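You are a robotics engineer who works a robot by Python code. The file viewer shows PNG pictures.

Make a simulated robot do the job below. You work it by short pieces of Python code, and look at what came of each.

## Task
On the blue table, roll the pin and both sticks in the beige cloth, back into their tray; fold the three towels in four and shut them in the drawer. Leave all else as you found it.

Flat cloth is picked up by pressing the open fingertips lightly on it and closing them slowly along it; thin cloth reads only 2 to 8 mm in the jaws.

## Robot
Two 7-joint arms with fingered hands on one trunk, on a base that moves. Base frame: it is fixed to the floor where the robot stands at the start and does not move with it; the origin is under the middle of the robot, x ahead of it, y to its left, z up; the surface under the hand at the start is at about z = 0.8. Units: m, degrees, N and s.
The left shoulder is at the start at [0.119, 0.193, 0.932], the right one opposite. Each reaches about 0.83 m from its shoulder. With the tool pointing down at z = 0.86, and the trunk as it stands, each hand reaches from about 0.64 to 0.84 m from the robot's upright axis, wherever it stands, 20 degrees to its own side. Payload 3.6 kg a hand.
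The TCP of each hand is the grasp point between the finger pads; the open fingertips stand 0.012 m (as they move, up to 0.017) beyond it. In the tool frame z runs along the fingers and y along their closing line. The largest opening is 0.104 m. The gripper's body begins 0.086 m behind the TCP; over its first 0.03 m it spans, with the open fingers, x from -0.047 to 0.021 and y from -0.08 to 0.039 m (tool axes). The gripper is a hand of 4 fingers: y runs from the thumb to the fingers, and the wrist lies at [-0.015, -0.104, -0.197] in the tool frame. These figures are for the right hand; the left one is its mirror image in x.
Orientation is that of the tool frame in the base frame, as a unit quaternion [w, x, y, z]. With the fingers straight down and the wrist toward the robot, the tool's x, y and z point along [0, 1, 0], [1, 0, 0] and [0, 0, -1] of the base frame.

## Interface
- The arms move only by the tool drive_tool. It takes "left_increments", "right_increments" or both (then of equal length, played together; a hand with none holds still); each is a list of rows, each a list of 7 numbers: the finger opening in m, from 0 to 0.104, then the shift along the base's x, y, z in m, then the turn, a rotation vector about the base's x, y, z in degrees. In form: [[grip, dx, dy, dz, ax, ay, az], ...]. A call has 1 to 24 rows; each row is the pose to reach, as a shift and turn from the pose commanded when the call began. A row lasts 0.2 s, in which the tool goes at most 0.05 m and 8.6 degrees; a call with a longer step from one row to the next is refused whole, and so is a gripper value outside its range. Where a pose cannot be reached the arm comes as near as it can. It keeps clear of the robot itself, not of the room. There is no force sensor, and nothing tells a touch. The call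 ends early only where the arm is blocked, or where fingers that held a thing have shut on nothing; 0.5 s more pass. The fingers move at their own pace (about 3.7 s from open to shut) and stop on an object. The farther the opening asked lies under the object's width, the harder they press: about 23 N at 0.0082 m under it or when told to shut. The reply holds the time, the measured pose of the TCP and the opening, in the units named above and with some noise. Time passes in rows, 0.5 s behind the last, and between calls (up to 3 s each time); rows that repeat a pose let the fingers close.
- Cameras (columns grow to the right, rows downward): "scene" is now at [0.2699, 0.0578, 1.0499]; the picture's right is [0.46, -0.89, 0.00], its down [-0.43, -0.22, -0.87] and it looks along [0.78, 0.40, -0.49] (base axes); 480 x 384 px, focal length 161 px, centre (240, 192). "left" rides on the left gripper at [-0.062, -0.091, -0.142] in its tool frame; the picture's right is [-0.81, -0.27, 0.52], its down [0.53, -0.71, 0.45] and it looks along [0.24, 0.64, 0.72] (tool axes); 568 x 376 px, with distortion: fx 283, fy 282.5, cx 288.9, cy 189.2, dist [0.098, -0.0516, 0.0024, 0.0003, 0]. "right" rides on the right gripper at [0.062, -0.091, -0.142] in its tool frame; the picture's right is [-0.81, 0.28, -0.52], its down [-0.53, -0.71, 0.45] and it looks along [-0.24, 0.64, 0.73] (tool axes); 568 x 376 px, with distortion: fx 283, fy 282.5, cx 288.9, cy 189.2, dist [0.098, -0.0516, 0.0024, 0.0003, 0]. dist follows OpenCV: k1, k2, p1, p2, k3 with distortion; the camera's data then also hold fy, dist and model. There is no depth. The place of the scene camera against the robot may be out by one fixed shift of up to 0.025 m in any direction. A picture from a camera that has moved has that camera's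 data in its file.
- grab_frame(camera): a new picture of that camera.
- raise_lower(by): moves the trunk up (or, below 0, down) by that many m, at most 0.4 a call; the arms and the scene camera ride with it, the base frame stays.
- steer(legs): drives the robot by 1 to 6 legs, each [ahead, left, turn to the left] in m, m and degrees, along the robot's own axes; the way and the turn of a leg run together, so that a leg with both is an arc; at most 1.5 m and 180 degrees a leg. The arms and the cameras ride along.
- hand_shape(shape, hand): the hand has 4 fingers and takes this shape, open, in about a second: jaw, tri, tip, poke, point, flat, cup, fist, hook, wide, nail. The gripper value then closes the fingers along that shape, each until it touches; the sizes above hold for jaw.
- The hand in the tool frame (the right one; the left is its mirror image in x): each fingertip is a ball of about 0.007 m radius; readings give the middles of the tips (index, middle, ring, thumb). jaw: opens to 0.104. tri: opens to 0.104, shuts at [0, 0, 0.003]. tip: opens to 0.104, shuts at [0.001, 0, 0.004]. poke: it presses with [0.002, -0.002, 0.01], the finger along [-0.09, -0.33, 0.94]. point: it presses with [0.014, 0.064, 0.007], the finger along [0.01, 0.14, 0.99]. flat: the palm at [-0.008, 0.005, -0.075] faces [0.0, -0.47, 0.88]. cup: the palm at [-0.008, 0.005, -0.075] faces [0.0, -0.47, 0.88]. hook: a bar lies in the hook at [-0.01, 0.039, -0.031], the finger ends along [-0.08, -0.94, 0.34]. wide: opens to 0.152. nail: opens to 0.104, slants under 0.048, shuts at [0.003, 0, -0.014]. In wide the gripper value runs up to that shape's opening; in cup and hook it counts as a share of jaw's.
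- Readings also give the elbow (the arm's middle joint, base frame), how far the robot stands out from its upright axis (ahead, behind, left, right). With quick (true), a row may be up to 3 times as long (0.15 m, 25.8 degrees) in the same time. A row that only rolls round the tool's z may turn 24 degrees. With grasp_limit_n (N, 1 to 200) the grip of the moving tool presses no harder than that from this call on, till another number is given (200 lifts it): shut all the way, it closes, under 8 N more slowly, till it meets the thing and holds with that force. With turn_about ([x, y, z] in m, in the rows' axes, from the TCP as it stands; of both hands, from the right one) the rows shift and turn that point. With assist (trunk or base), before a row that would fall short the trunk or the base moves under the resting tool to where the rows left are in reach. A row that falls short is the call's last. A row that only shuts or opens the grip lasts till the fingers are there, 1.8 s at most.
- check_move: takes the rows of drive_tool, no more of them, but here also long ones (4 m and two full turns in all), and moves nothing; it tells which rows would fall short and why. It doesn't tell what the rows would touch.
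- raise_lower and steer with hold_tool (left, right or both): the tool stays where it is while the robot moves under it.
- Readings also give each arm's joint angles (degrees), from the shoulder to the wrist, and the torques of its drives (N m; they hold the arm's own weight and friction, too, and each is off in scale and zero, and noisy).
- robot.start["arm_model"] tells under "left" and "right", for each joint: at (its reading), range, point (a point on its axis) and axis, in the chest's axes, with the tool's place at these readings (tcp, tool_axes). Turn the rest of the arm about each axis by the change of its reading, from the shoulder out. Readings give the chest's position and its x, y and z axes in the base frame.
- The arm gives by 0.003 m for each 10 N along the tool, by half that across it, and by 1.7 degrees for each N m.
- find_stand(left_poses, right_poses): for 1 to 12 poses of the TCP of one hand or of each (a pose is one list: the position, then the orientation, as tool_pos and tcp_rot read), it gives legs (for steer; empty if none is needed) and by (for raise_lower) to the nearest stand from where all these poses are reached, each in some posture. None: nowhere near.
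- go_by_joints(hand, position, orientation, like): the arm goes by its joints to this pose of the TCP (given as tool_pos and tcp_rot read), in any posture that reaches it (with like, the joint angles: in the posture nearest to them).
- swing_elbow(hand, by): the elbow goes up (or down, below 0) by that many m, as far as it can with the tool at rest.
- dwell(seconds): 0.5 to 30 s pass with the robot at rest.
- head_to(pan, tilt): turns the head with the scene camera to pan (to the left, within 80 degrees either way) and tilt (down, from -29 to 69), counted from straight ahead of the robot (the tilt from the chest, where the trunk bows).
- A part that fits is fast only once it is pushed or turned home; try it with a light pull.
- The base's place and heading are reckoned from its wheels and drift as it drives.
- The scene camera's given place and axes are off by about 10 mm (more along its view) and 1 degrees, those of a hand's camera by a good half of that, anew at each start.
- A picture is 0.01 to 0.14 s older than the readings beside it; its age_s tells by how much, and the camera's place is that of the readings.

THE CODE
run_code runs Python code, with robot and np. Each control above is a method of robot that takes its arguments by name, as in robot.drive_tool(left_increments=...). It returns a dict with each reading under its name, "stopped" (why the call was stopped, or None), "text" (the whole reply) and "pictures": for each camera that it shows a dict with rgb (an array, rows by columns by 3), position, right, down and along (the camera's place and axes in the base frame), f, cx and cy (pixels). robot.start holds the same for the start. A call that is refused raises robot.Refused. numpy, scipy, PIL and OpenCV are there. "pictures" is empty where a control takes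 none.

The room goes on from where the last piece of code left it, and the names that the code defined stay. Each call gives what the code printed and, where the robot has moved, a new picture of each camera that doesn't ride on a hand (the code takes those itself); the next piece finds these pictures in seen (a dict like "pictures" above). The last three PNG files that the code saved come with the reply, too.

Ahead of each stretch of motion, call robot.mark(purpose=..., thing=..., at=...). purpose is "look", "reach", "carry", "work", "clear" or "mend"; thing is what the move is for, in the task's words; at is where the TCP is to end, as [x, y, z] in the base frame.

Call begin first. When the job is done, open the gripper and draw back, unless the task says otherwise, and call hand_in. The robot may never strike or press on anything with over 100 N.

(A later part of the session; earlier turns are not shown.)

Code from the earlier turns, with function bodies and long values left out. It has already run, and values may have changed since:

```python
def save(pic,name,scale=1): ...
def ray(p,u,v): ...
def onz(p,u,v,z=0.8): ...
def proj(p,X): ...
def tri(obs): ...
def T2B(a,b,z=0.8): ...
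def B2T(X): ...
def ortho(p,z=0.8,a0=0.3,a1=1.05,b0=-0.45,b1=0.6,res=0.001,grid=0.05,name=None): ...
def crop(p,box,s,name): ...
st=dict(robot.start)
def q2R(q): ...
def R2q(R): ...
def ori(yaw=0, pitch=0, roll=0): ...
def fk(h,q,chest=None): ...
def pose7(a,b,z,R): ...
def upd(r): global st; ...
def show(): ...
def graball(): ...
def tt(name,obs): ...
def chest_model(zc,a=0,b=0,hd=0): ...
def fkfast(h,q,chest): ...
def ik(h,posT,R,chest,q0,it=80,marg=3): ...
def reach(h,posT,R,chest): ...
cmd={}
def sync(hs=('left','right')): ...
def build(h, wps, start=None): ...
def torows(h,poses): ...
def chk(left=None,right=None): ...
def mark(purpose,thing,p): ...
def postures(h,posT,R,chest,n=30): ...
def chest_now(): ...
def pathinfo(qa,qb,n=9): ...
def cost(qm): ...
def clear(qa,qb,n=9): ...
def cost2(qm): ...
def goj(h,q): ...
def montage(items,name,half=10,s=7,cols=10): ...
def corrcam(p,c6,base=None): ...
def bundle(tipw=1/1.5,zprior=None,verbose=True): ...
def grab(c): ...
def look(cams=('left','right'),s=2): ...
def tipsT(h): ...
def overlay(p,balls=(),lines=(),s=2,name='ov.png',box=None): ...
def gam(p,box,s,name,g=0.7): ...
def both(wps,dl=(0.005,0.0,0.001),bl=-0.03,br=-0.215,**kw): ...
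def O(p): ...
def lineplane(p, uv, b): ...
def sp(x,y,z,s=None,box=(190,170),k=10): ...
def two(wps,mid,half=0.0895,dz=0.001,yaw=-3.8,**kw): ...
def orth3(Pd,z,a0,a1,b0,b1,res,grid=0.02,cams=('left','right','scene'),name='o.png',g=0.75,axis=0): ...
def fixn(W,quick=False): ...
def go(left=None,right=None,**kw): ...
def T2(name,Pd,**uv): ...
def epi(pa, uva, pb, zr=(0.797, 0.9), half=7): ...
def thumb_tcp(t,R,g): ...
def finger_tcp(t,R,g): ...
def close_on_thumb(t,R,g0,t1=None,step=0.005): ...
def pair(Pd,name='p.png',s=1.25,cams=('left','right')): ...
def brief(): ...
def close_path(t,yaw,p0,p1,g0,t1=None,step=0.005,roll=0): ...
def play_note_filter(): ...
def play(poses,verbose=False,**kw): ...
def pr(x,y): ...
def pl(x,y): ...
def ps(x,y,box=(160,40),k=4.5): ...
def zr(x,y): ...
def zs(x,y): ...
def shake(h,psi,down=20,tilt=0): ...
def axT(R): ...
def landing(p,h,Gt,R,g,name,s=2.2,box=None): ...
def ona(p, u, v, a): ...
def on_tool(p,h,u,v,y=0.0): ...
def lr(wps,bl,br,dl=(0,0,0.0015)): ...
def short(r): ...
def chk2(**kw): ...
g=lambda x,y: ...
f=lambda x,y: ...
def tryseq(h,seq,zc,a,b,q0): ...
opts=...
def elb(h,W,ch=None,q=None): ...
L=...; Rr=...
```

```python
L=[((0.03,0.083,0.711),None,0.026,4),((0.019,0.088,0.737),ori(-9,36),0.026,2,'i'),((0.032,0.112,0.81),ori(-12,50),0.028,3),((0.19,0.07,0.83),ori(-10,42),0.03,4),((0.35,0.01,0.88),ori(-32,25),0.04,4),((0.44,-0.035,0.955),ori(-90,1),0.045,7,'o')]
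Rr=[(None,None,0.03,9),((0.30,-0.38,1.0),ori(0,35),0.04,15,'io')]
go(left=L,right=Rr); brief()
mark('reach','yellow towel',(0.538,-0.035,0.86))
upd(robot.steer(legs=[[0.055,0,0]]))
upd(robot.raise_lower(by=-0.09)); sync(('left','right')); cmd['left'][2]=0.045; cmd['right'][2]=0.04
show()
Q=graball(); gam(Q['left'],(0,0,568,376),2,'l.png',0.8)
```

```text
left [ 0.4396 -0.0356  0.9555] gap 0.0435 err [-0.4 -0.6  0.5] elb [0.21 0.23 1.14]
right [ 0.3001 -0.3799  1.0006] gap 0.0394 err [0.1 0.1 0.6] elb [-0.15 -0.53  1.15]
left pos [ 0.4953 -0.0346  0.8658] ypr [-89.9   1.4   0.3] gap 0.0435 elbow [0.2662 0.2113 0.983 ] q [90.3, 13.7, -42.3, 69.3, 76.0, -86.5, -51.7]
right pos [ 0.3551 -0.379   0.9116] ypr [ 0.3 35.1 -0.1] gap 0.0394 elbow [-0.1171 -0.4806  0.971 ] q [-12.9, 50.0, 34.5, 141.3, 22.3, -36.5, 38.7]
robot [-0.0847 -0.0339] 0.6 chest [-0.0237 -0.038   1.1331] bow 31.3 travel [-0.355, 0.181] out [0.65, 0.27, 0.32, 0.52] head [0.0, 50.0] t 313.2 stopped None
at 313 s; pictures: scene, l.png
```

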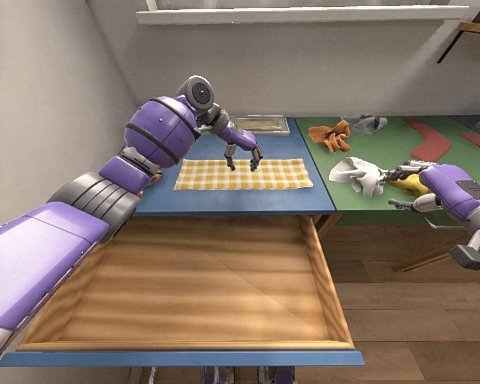

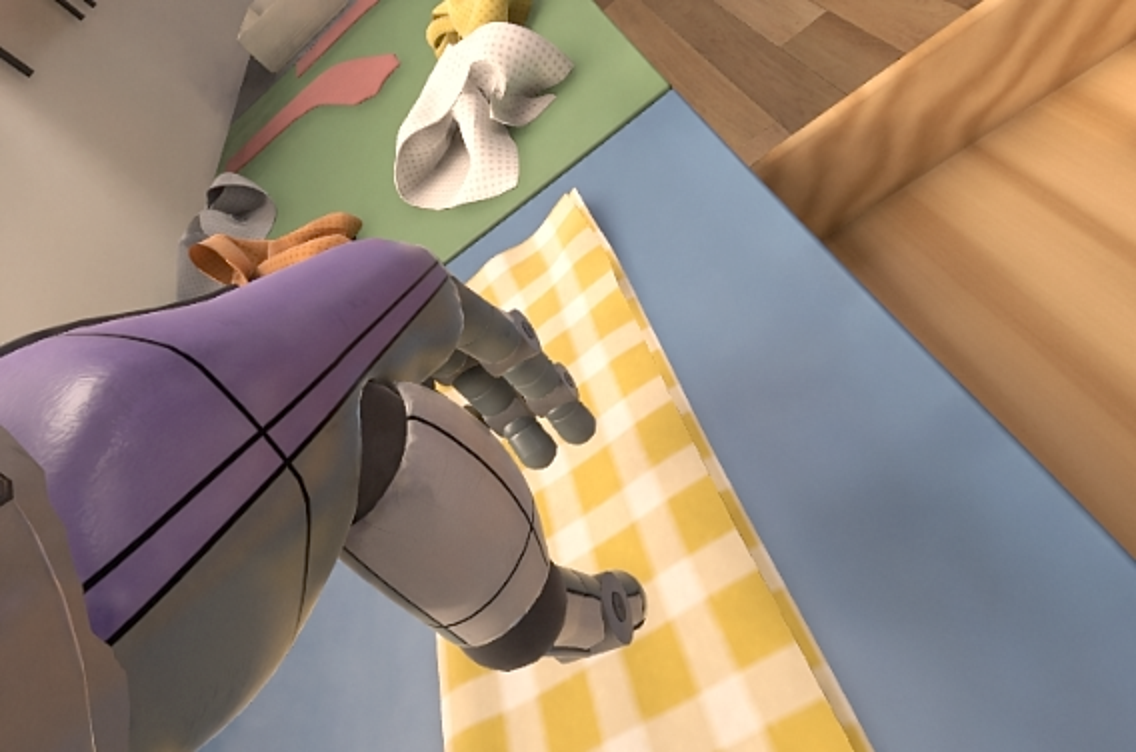

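```python
orth3(Q,0.805,0.40,0.68,-0.32,0.25,0.0006,grid=0.05,cams=('scene','left'),name='o.png')
print(tipsT('left'))
```

```text
[[ 0.4894 -0.0652  0.8622]
 [ 0.5075 -0.0653  0.8628]
 [ 0.5235 -0.0644  0.867 ]
 [ 0.4954 -0.0043  0.8621]]
at 313 s; pictures: o.png
```

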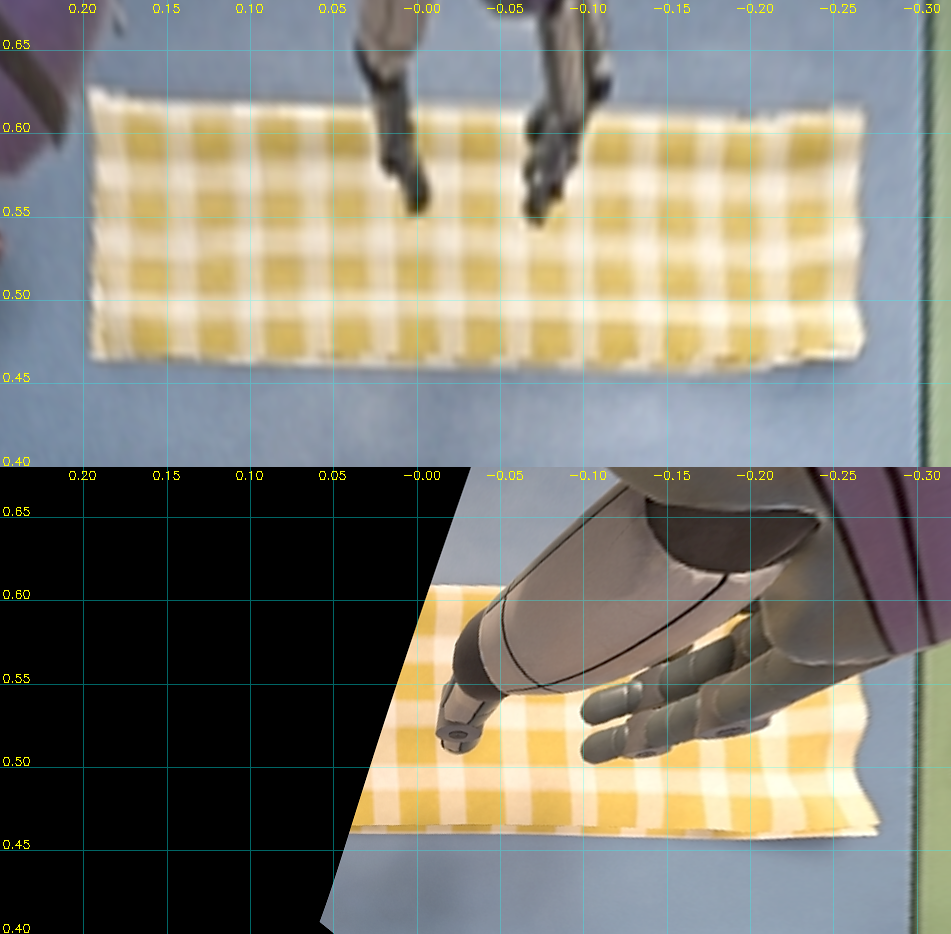

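```python
mark('reach','yellow towel',(0.534,-0.036,0.81))
Rp=ori(-90.6,1)
go(left=[((0.533,-0.036,0.83),Rp,0.0435,3,'i'),((0.534,-0.036,0.8105),Rp,0.0435,3,'o')])
brief()
go(left=[((0.534,-0.036,0.8105),Rp,0.012,9),((0.534,-0.036,0.811),Rp,0.0,3),(None,None,0.0,1)],grasp_limit_n=14)
brief()
Q=graball(); gam(Q['left'],(150,100,500,376),3,'l.png',0.8); gam(Q['scene'],(160,120,330,220),6,'s.png',0.85)
```

```text
left [ 0.5335 -0.0365  0.8143] gap 0.0438 err [-0.5 -0.5  3.8] elb [0.28 0.17 1.  ]
right [ 0.3545 -0.379   0.911 ] gap 0.0394 err [-0.6 -0.1 -0.6] elb [-0.12 -0.48  0.97]
left [ 0.5341 -0.0373  0.8136] gap 0.0026 err [ 0.1 -1.3  2.6] elb [0.28 0.17 1.  ]
right [ 0.3547 -0.3792  0.9108] gap 0.0394 err [-0.4 -0.2 -0.8] elb [-0.12 -0.48  0.97]
at 319 s; pictures: scene, l.png, s.png
```

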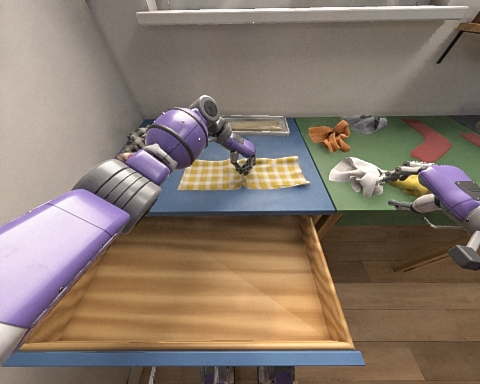

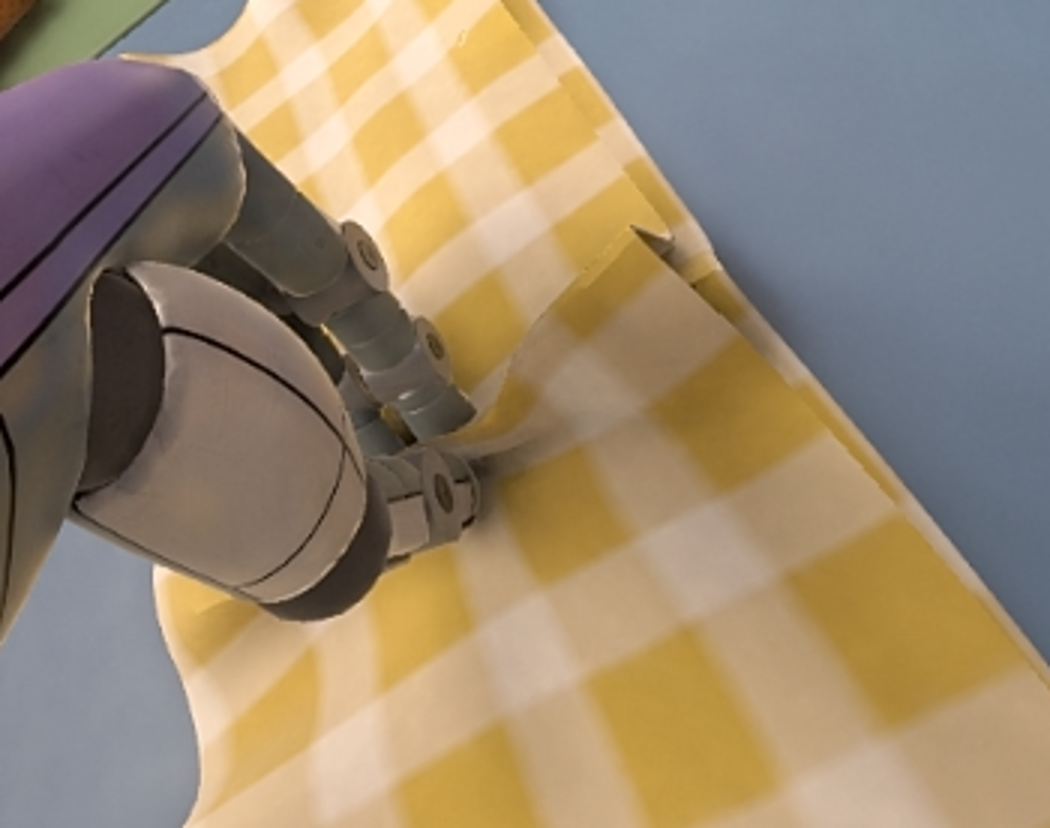

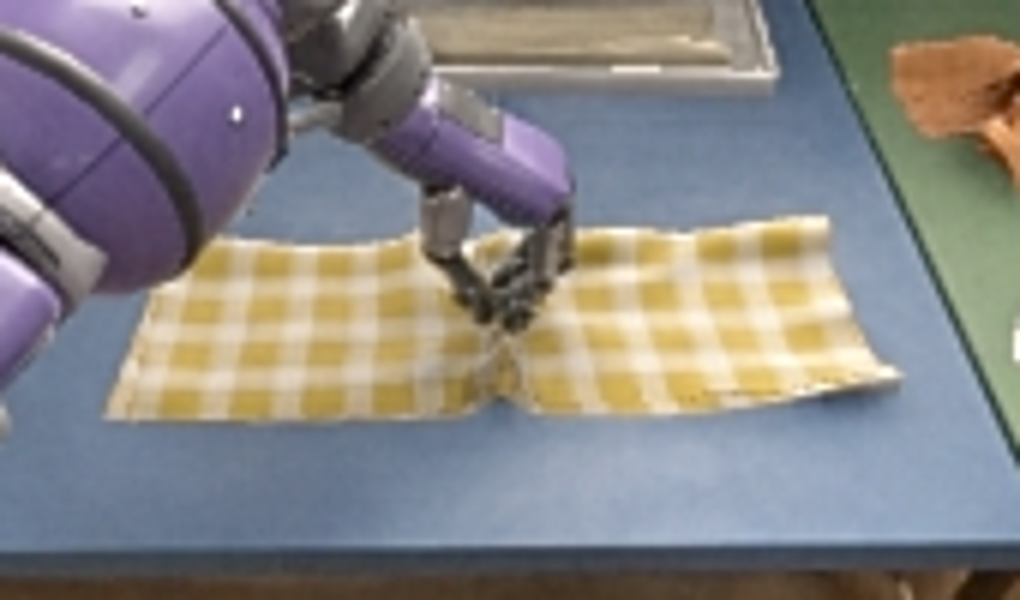

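```python
mark('work','yellow towel',(0.534,-0.036,0.845))
go(left=[((0.534,-0.036,0.845),Rp,0.0,4,'io')]); brief()
Q=graball(); gam(Q['left'],(150,100,500,376),3,'l.png',0.8); gam(Q['scene'],(160,120,330,220),6,'s.png',0.85); gam(Q['right'],(200,0,568,376),2.5,'r.png',0.8)
```

```text
left [ 0.5326 -0.036   0.8443] gap 0.0022 err [-1.4  0.  -0.7] elb [0.28 0.18 1.  ]
right [ 0.3551 -0.3791  0.9108] gap 0.0394 err [-0.  -0.1 -0.8] elb [-0.12 -0.48  0.97]
at 321 s; pictures: scene, l.png, s.png, r.png
```

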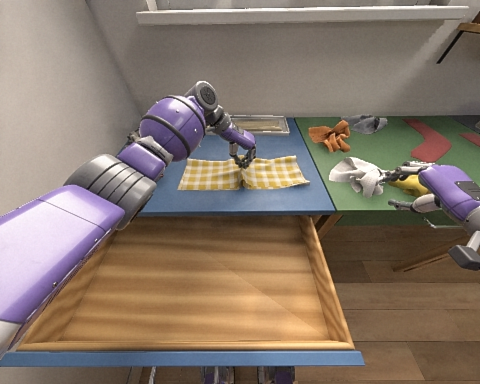

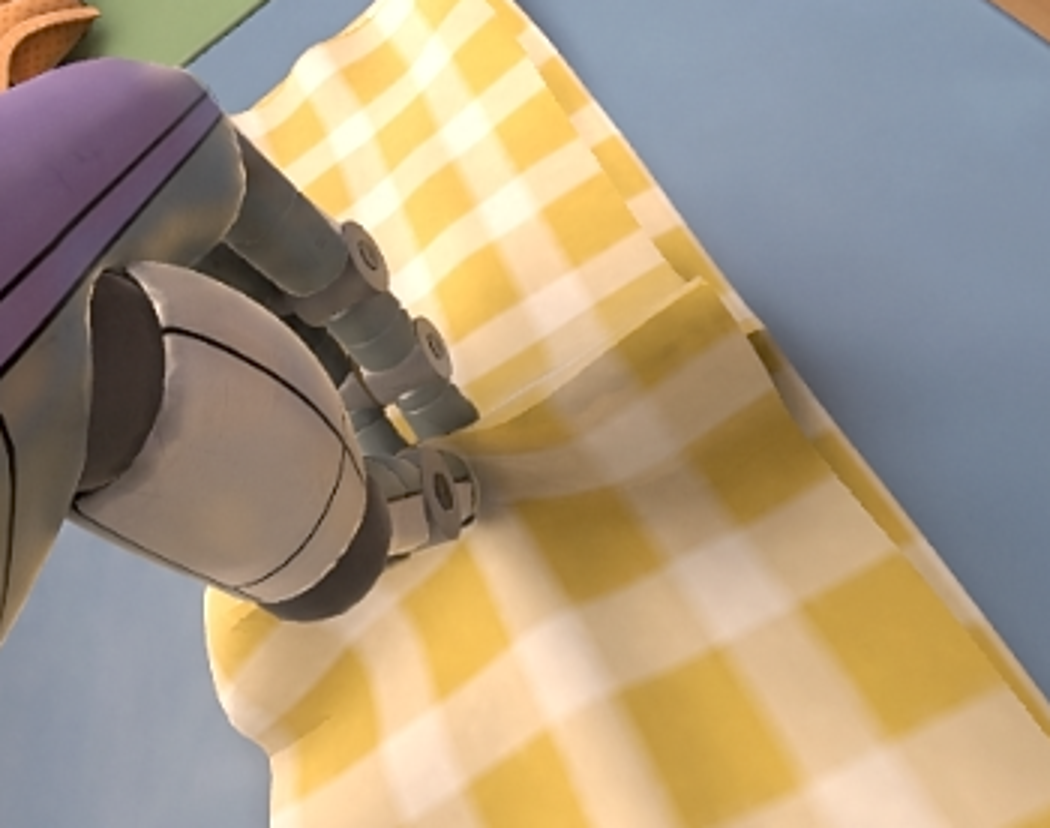

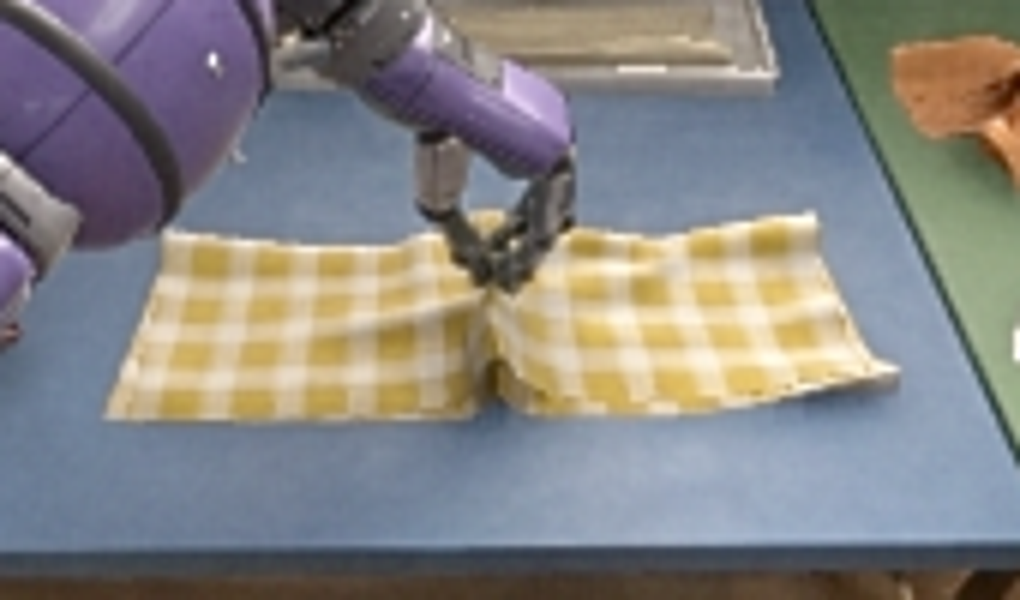

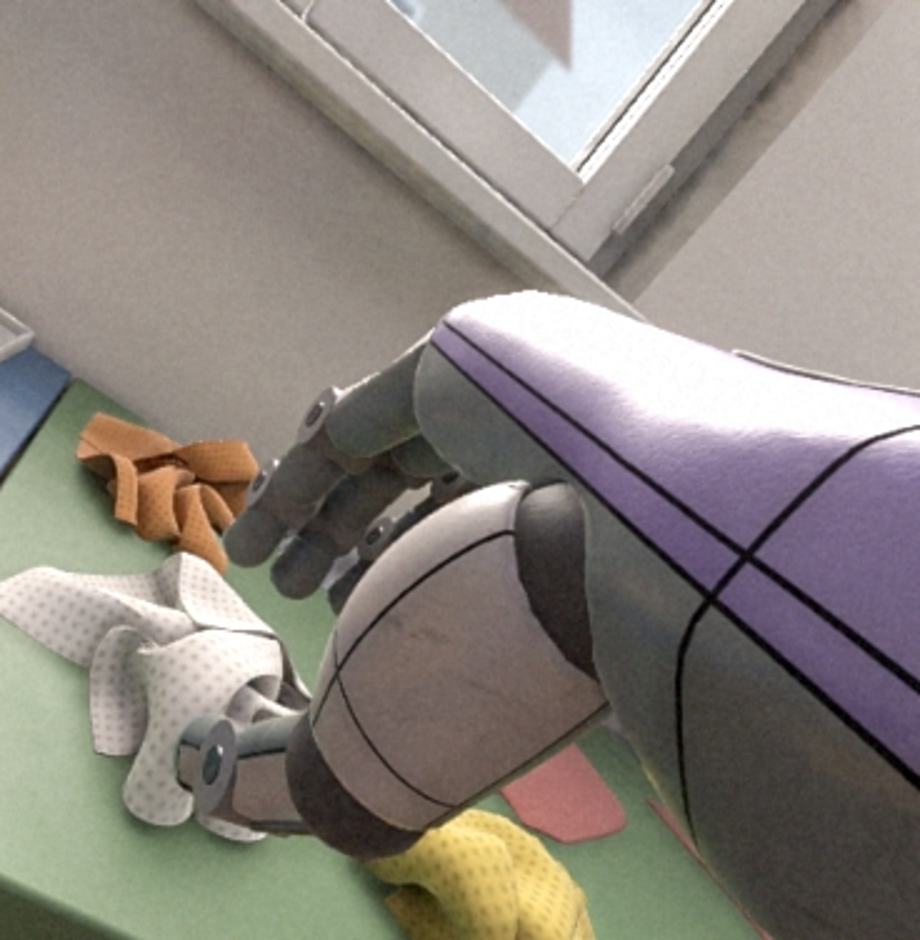

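```python
orth3(Q,0.805,0.42,0.66,-0.30,0.22,0.0005,grid=0.05,cams=('scene','left'),name='o.png')
gam(Q['scene'],(222,160,262,196),24,'s.png',0.7)
gam(Q['left'],(340,160,460,280),8,'l.png',0.9)
```

```text
at 321 s; pictures: o.png, s.png, l.png
```

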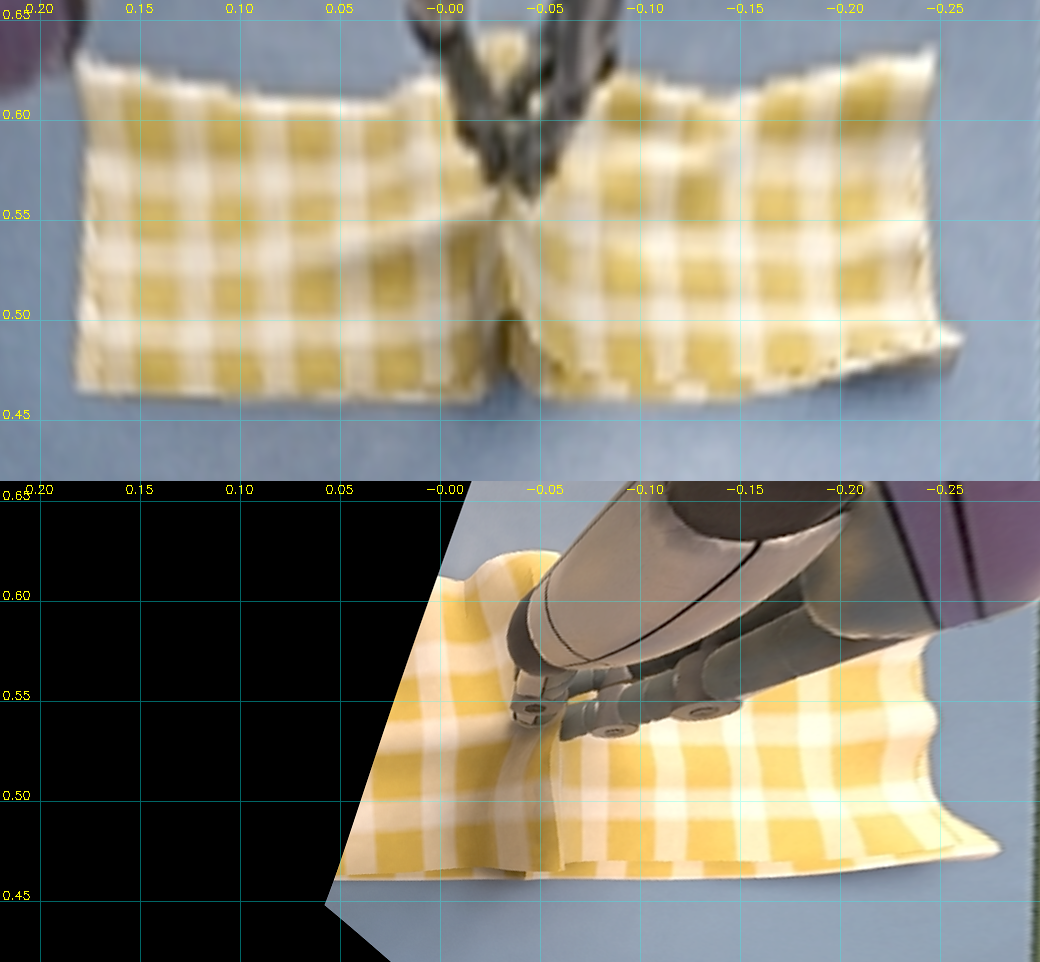

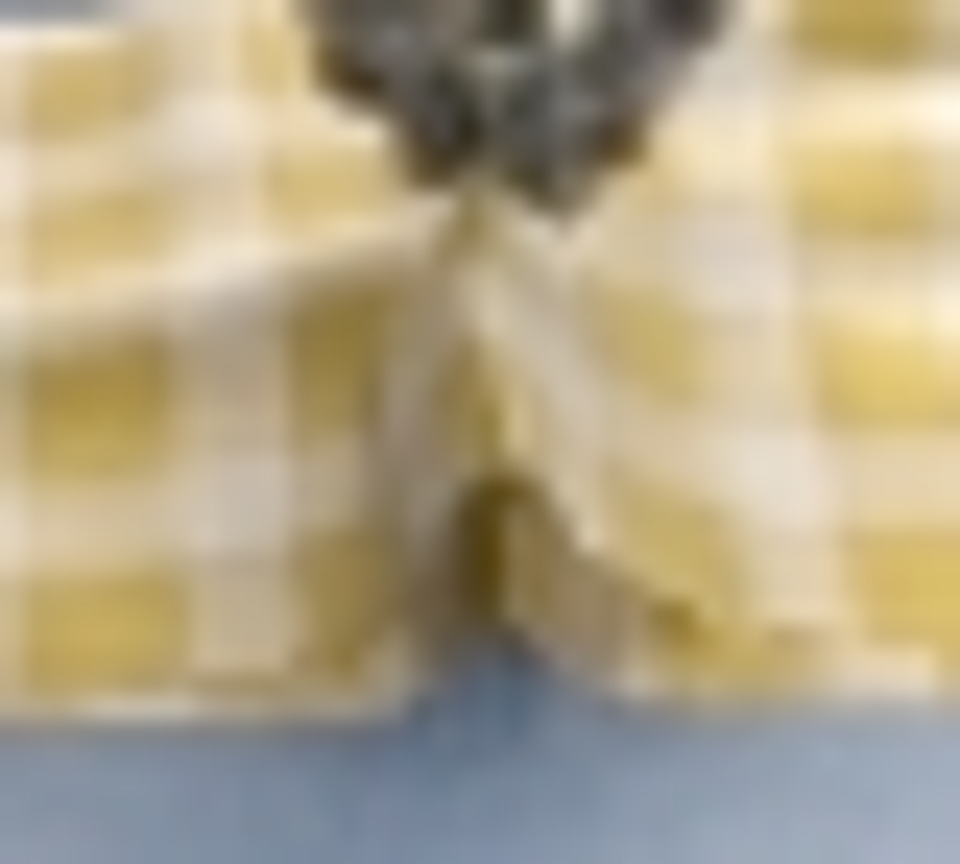

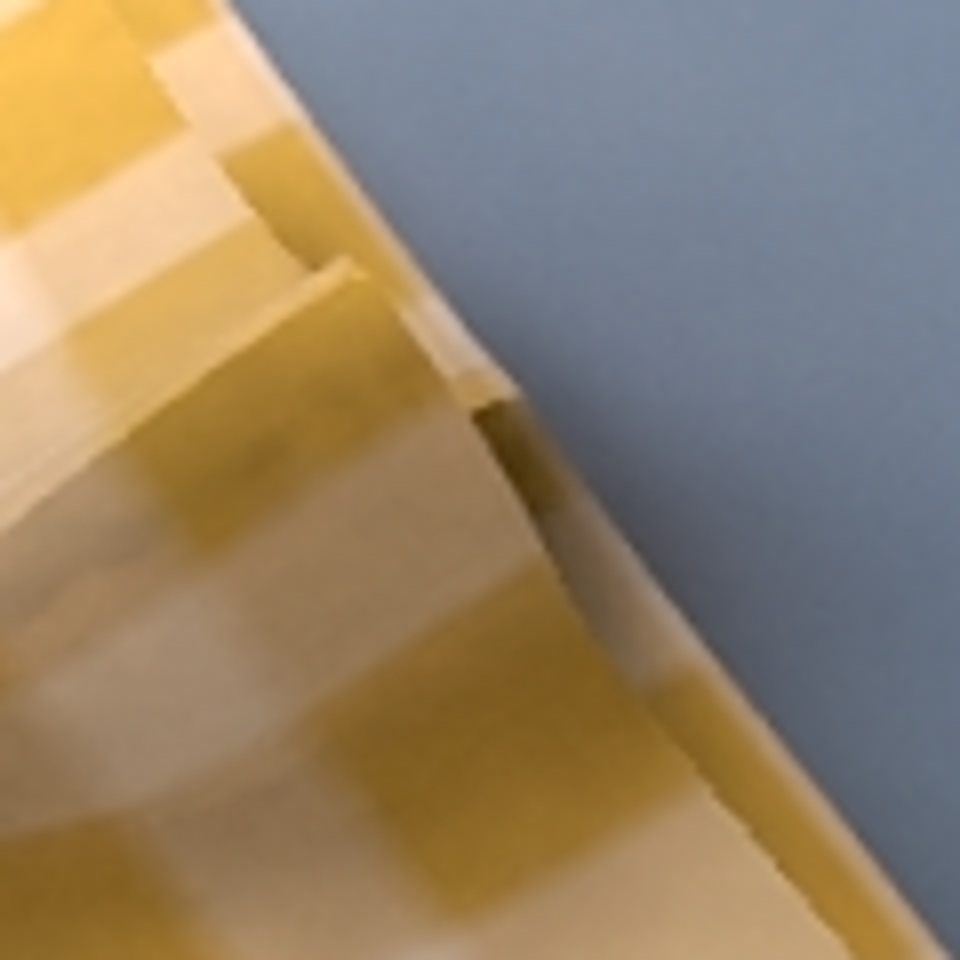

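```python
mark('mend','yellow towel',(0.534,-0.036,0.81))
go(left=[((0.534,-0.036,0.836),Rp,0.0,1),((0.534,-0.036,0.834),Rp,0.035,6),((0.534,-0.036,0.822),Rp,0.05,3),((0.534,-0.036,0.8095),Rp,0.05,3,'o')])
brief()
Q=graball(); gam(Q['left'],(150,100,500,376),3,'l.png',0.8); gam(Q['scene'],(200,140,290,200),11,'s.png',0.85)
```

```text
left [ 0.5331 -0.037   0.8142] gap 0.0499 err [-0.9 -1.   4.7] elb [0.28 0.17 1.  ]
right [ 0.3541 -0.379   0.9112] gap 0.0394 err [-1.   0.  -0.4] elb [-0.12 -0.48  0.97]
at 324 s; pictures: scene, l.png, s.png
```

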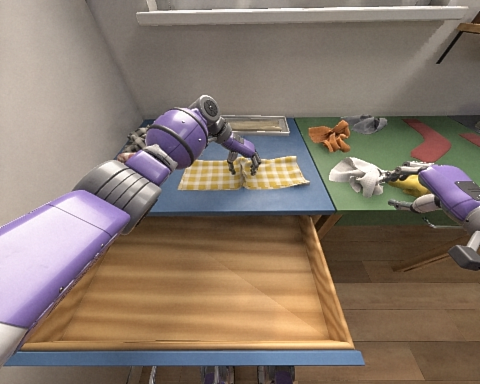

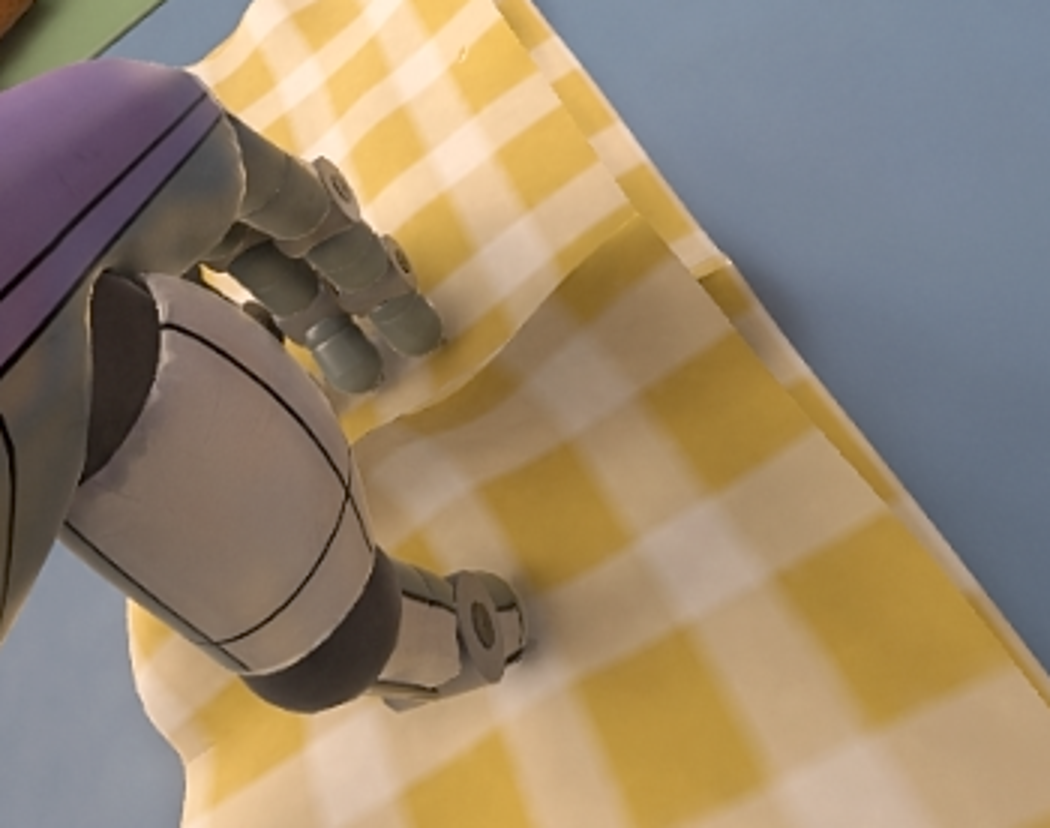

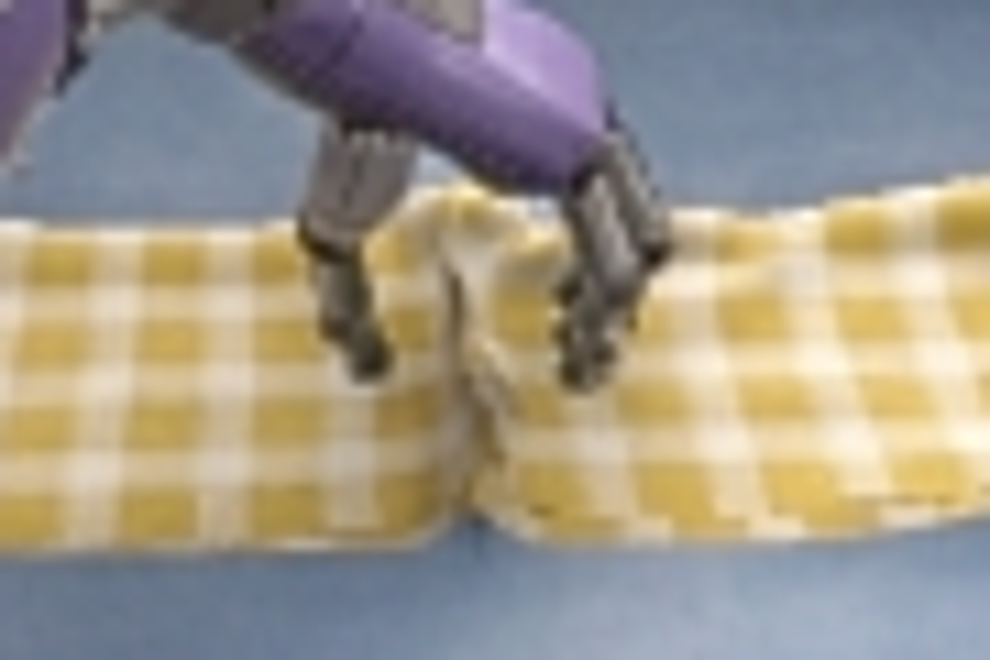

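```python
go(left=[((0.534,-0.036,0.8095),Rp,0.014,10),((0.534,-0.036,0.811),Rp,0.0,3),(None,None,0.0,1)],grasp_limit_n=14)
brief()
Q=graball(); gam(Q['left'],(150,100,500,376),3,'l.png',0.8); gam(Q['scene'],(170,130,320,200),7,'s.png',0.85)
```

```text
left [ 0.533  -0.038   0.8134] gap 0.0064 err [-1.  -2.   2.4] elb [0.28 0.17 1.  ]
right [ 0.3544 -0.3791  0.911 ] gap 0.0394 err [-0.7 -0.1 -0.6] elb [-0.12 -0.48  0.97]
at 328 s; pictures: scene, l.png, s.png
```

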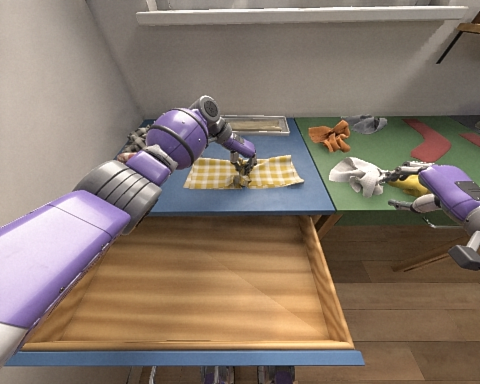

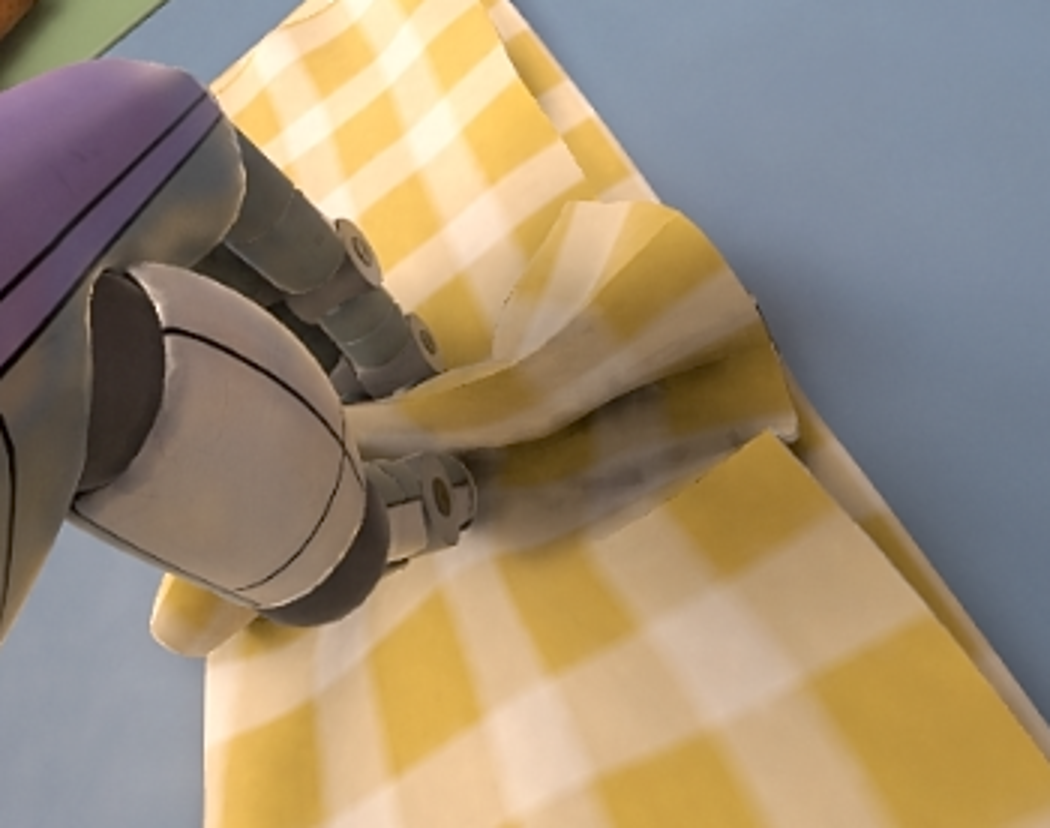

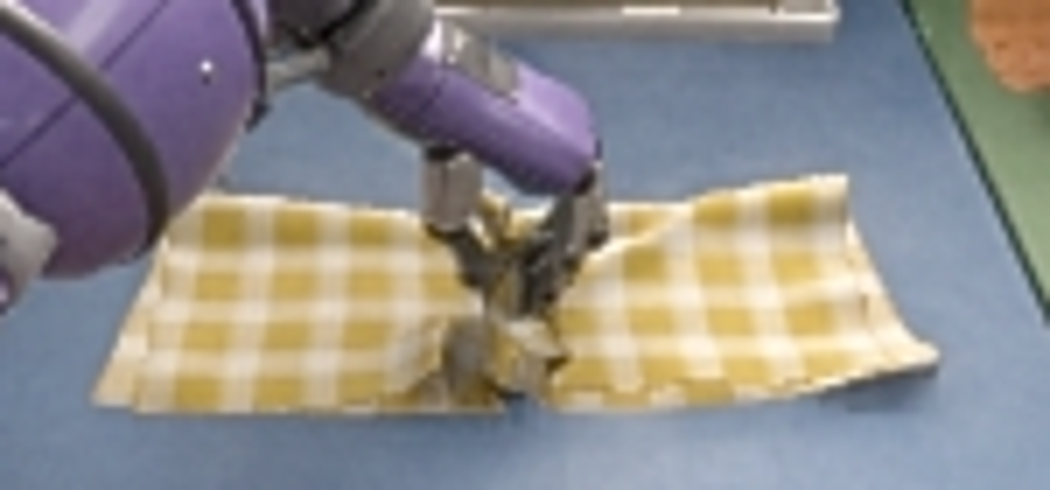

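```python
mark('work','yellow towel',(0.53,-0.036,0.89))
go(left=[((0.532,-0.036,0.885),Rp,0.0,5,'io')]); brief()
Q=graball(); gam(Q['left'],(150,100,500,376),3,'l.png',0.8); gam(Q['scene'],(170,120,320,200),7,'s.png',0.85)
```

```text
left [ 0.5309 -0.0364  0.8842] gap 0.0058 err [-1.1 -0.4 -0.8] elb [0.29 0.18 1.02]
right [ 0.3552 -0.3791  0.9107] gap 0.0394 err [ 0.  -0.1 -0.9] elb [-0.12 -0.48  0.97]
at 330 s; pictures: scene, l.png, s.png
```

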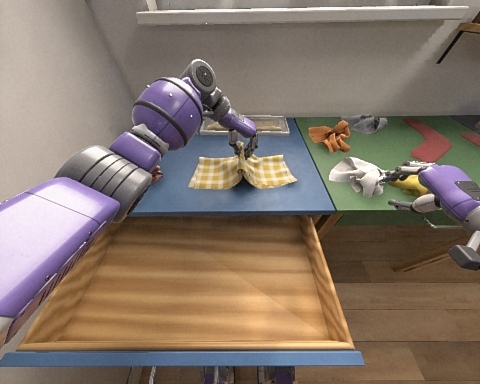

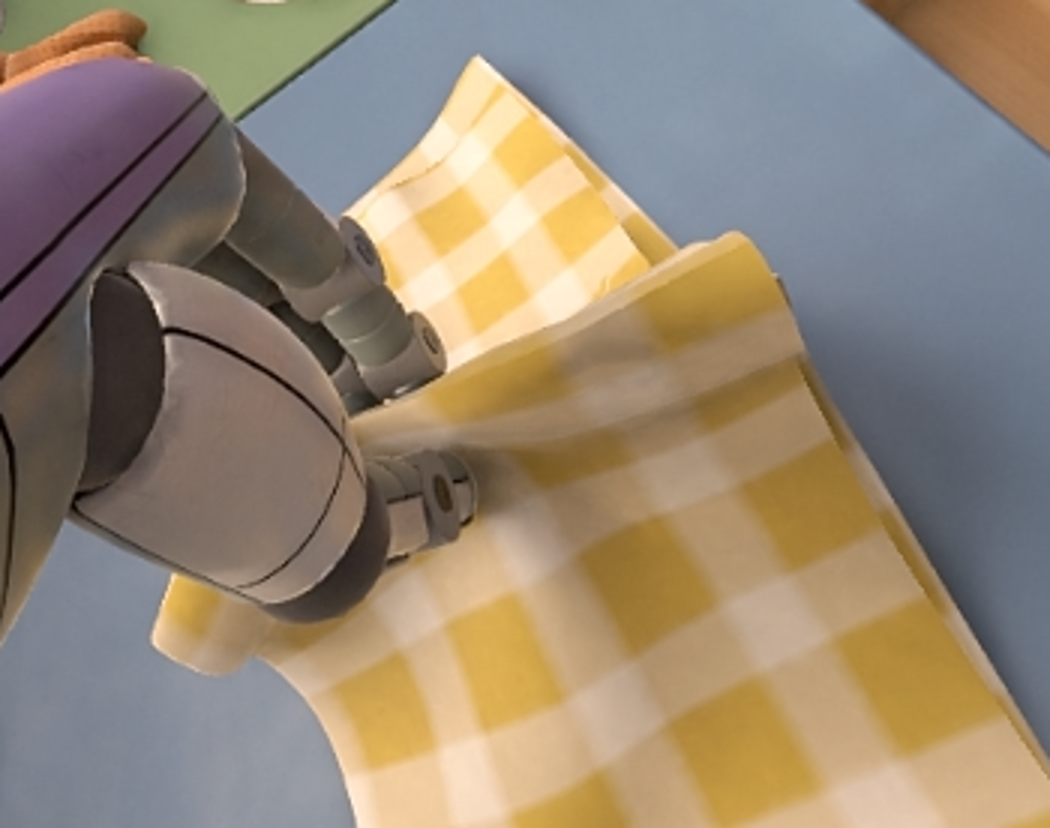

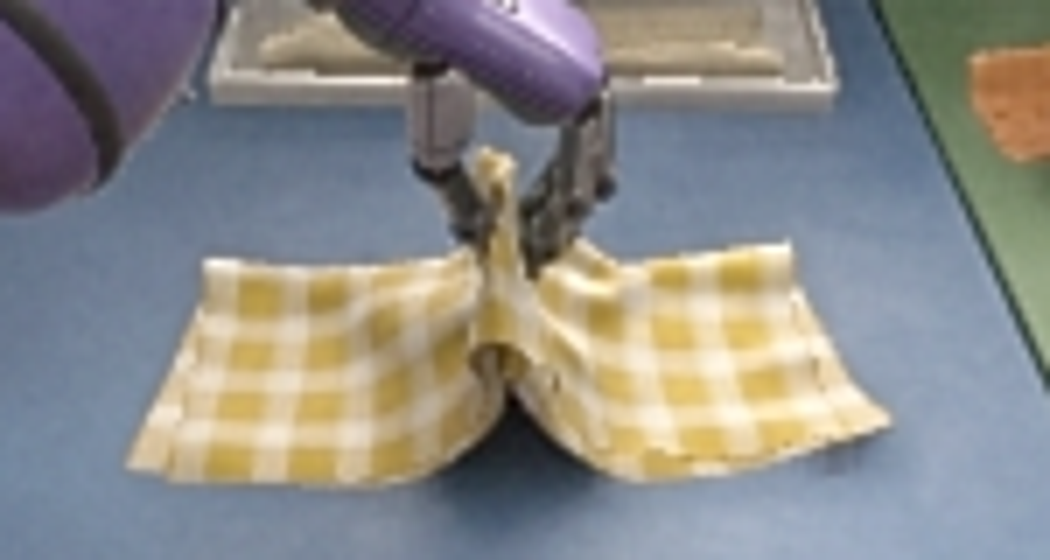

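```python
mark('carry','yellow towel',(0.285,-0.185,0.925))
L=[((0.525,-0.036,1.0),ori(-90,6),0.0,5,'i'),((0.47,-0.06,1.04),ori(-90,10),0.0,3),((0.34,-0.14,1.03),ori(-90,15),0.0,5),((0.285,-0.185,0.935),ori(-90,15),0.0,6,'o')]
print(chk2(left=L),elb('left',L))
go(left=L); brief()
Q=graball(); gam(Q['left'],(0,0,568,376),2,'l.png',0.8); gam(Q['scene'],(180,120,400,370),4,'s.png',0.85)
```

```text
every row is in reach [(0.0, 0.19, 56), (0.0, 0.2, 76), (0.0, 0.19, 108), (0.0, 0.18, 117)]
left [ 0.2833 -0.1852  0.934 ] gap 0.0058 err [-1.7 -0.2 -1. ] elb [0.24 0.2  0.94]
right [ 0.3551 -0.3792  0.9106] gap 0.0394 err [ 0.  -0.2 -1. ] elb [-0.12 -0.48  0.97]
at 335 s; pictures: scene, l.png, s.png
```

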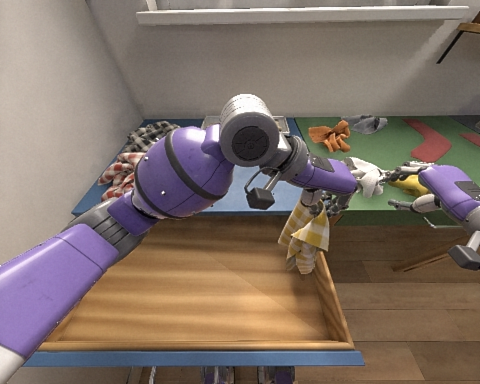

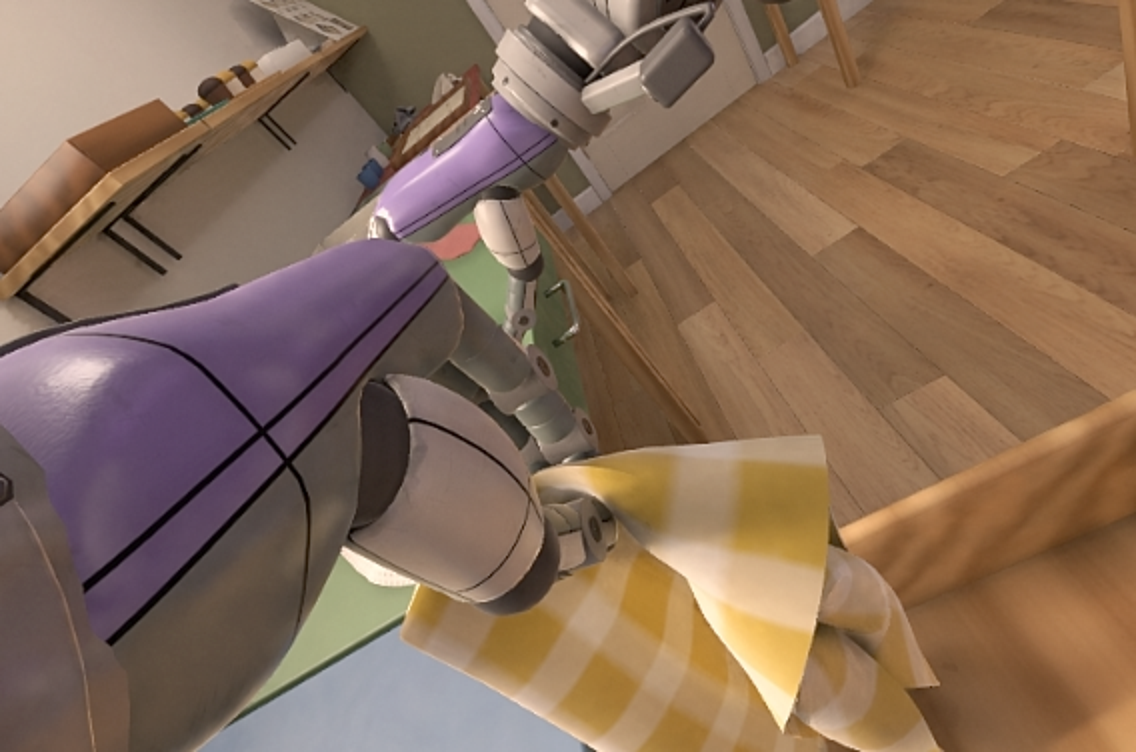

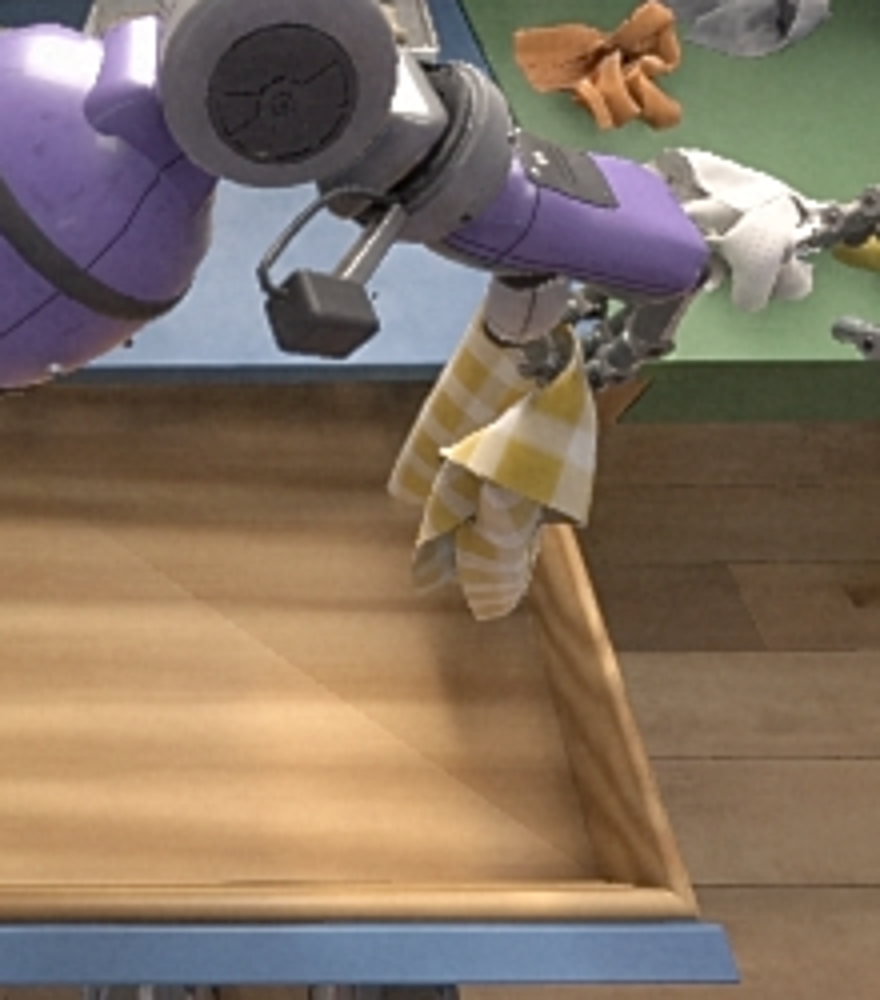

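```python
Q=graball(); gam(Q['scene'],(265,190,345,285),11,'s.png',0.85); gam(Q['left'],(180,190,500,376),4,'l.png',0.8); gam(Q['right'],(0,0,568,376),2,'r.png',0.8)
```

```text
at 337 s; pictures: s.png, l.png, r.png
```

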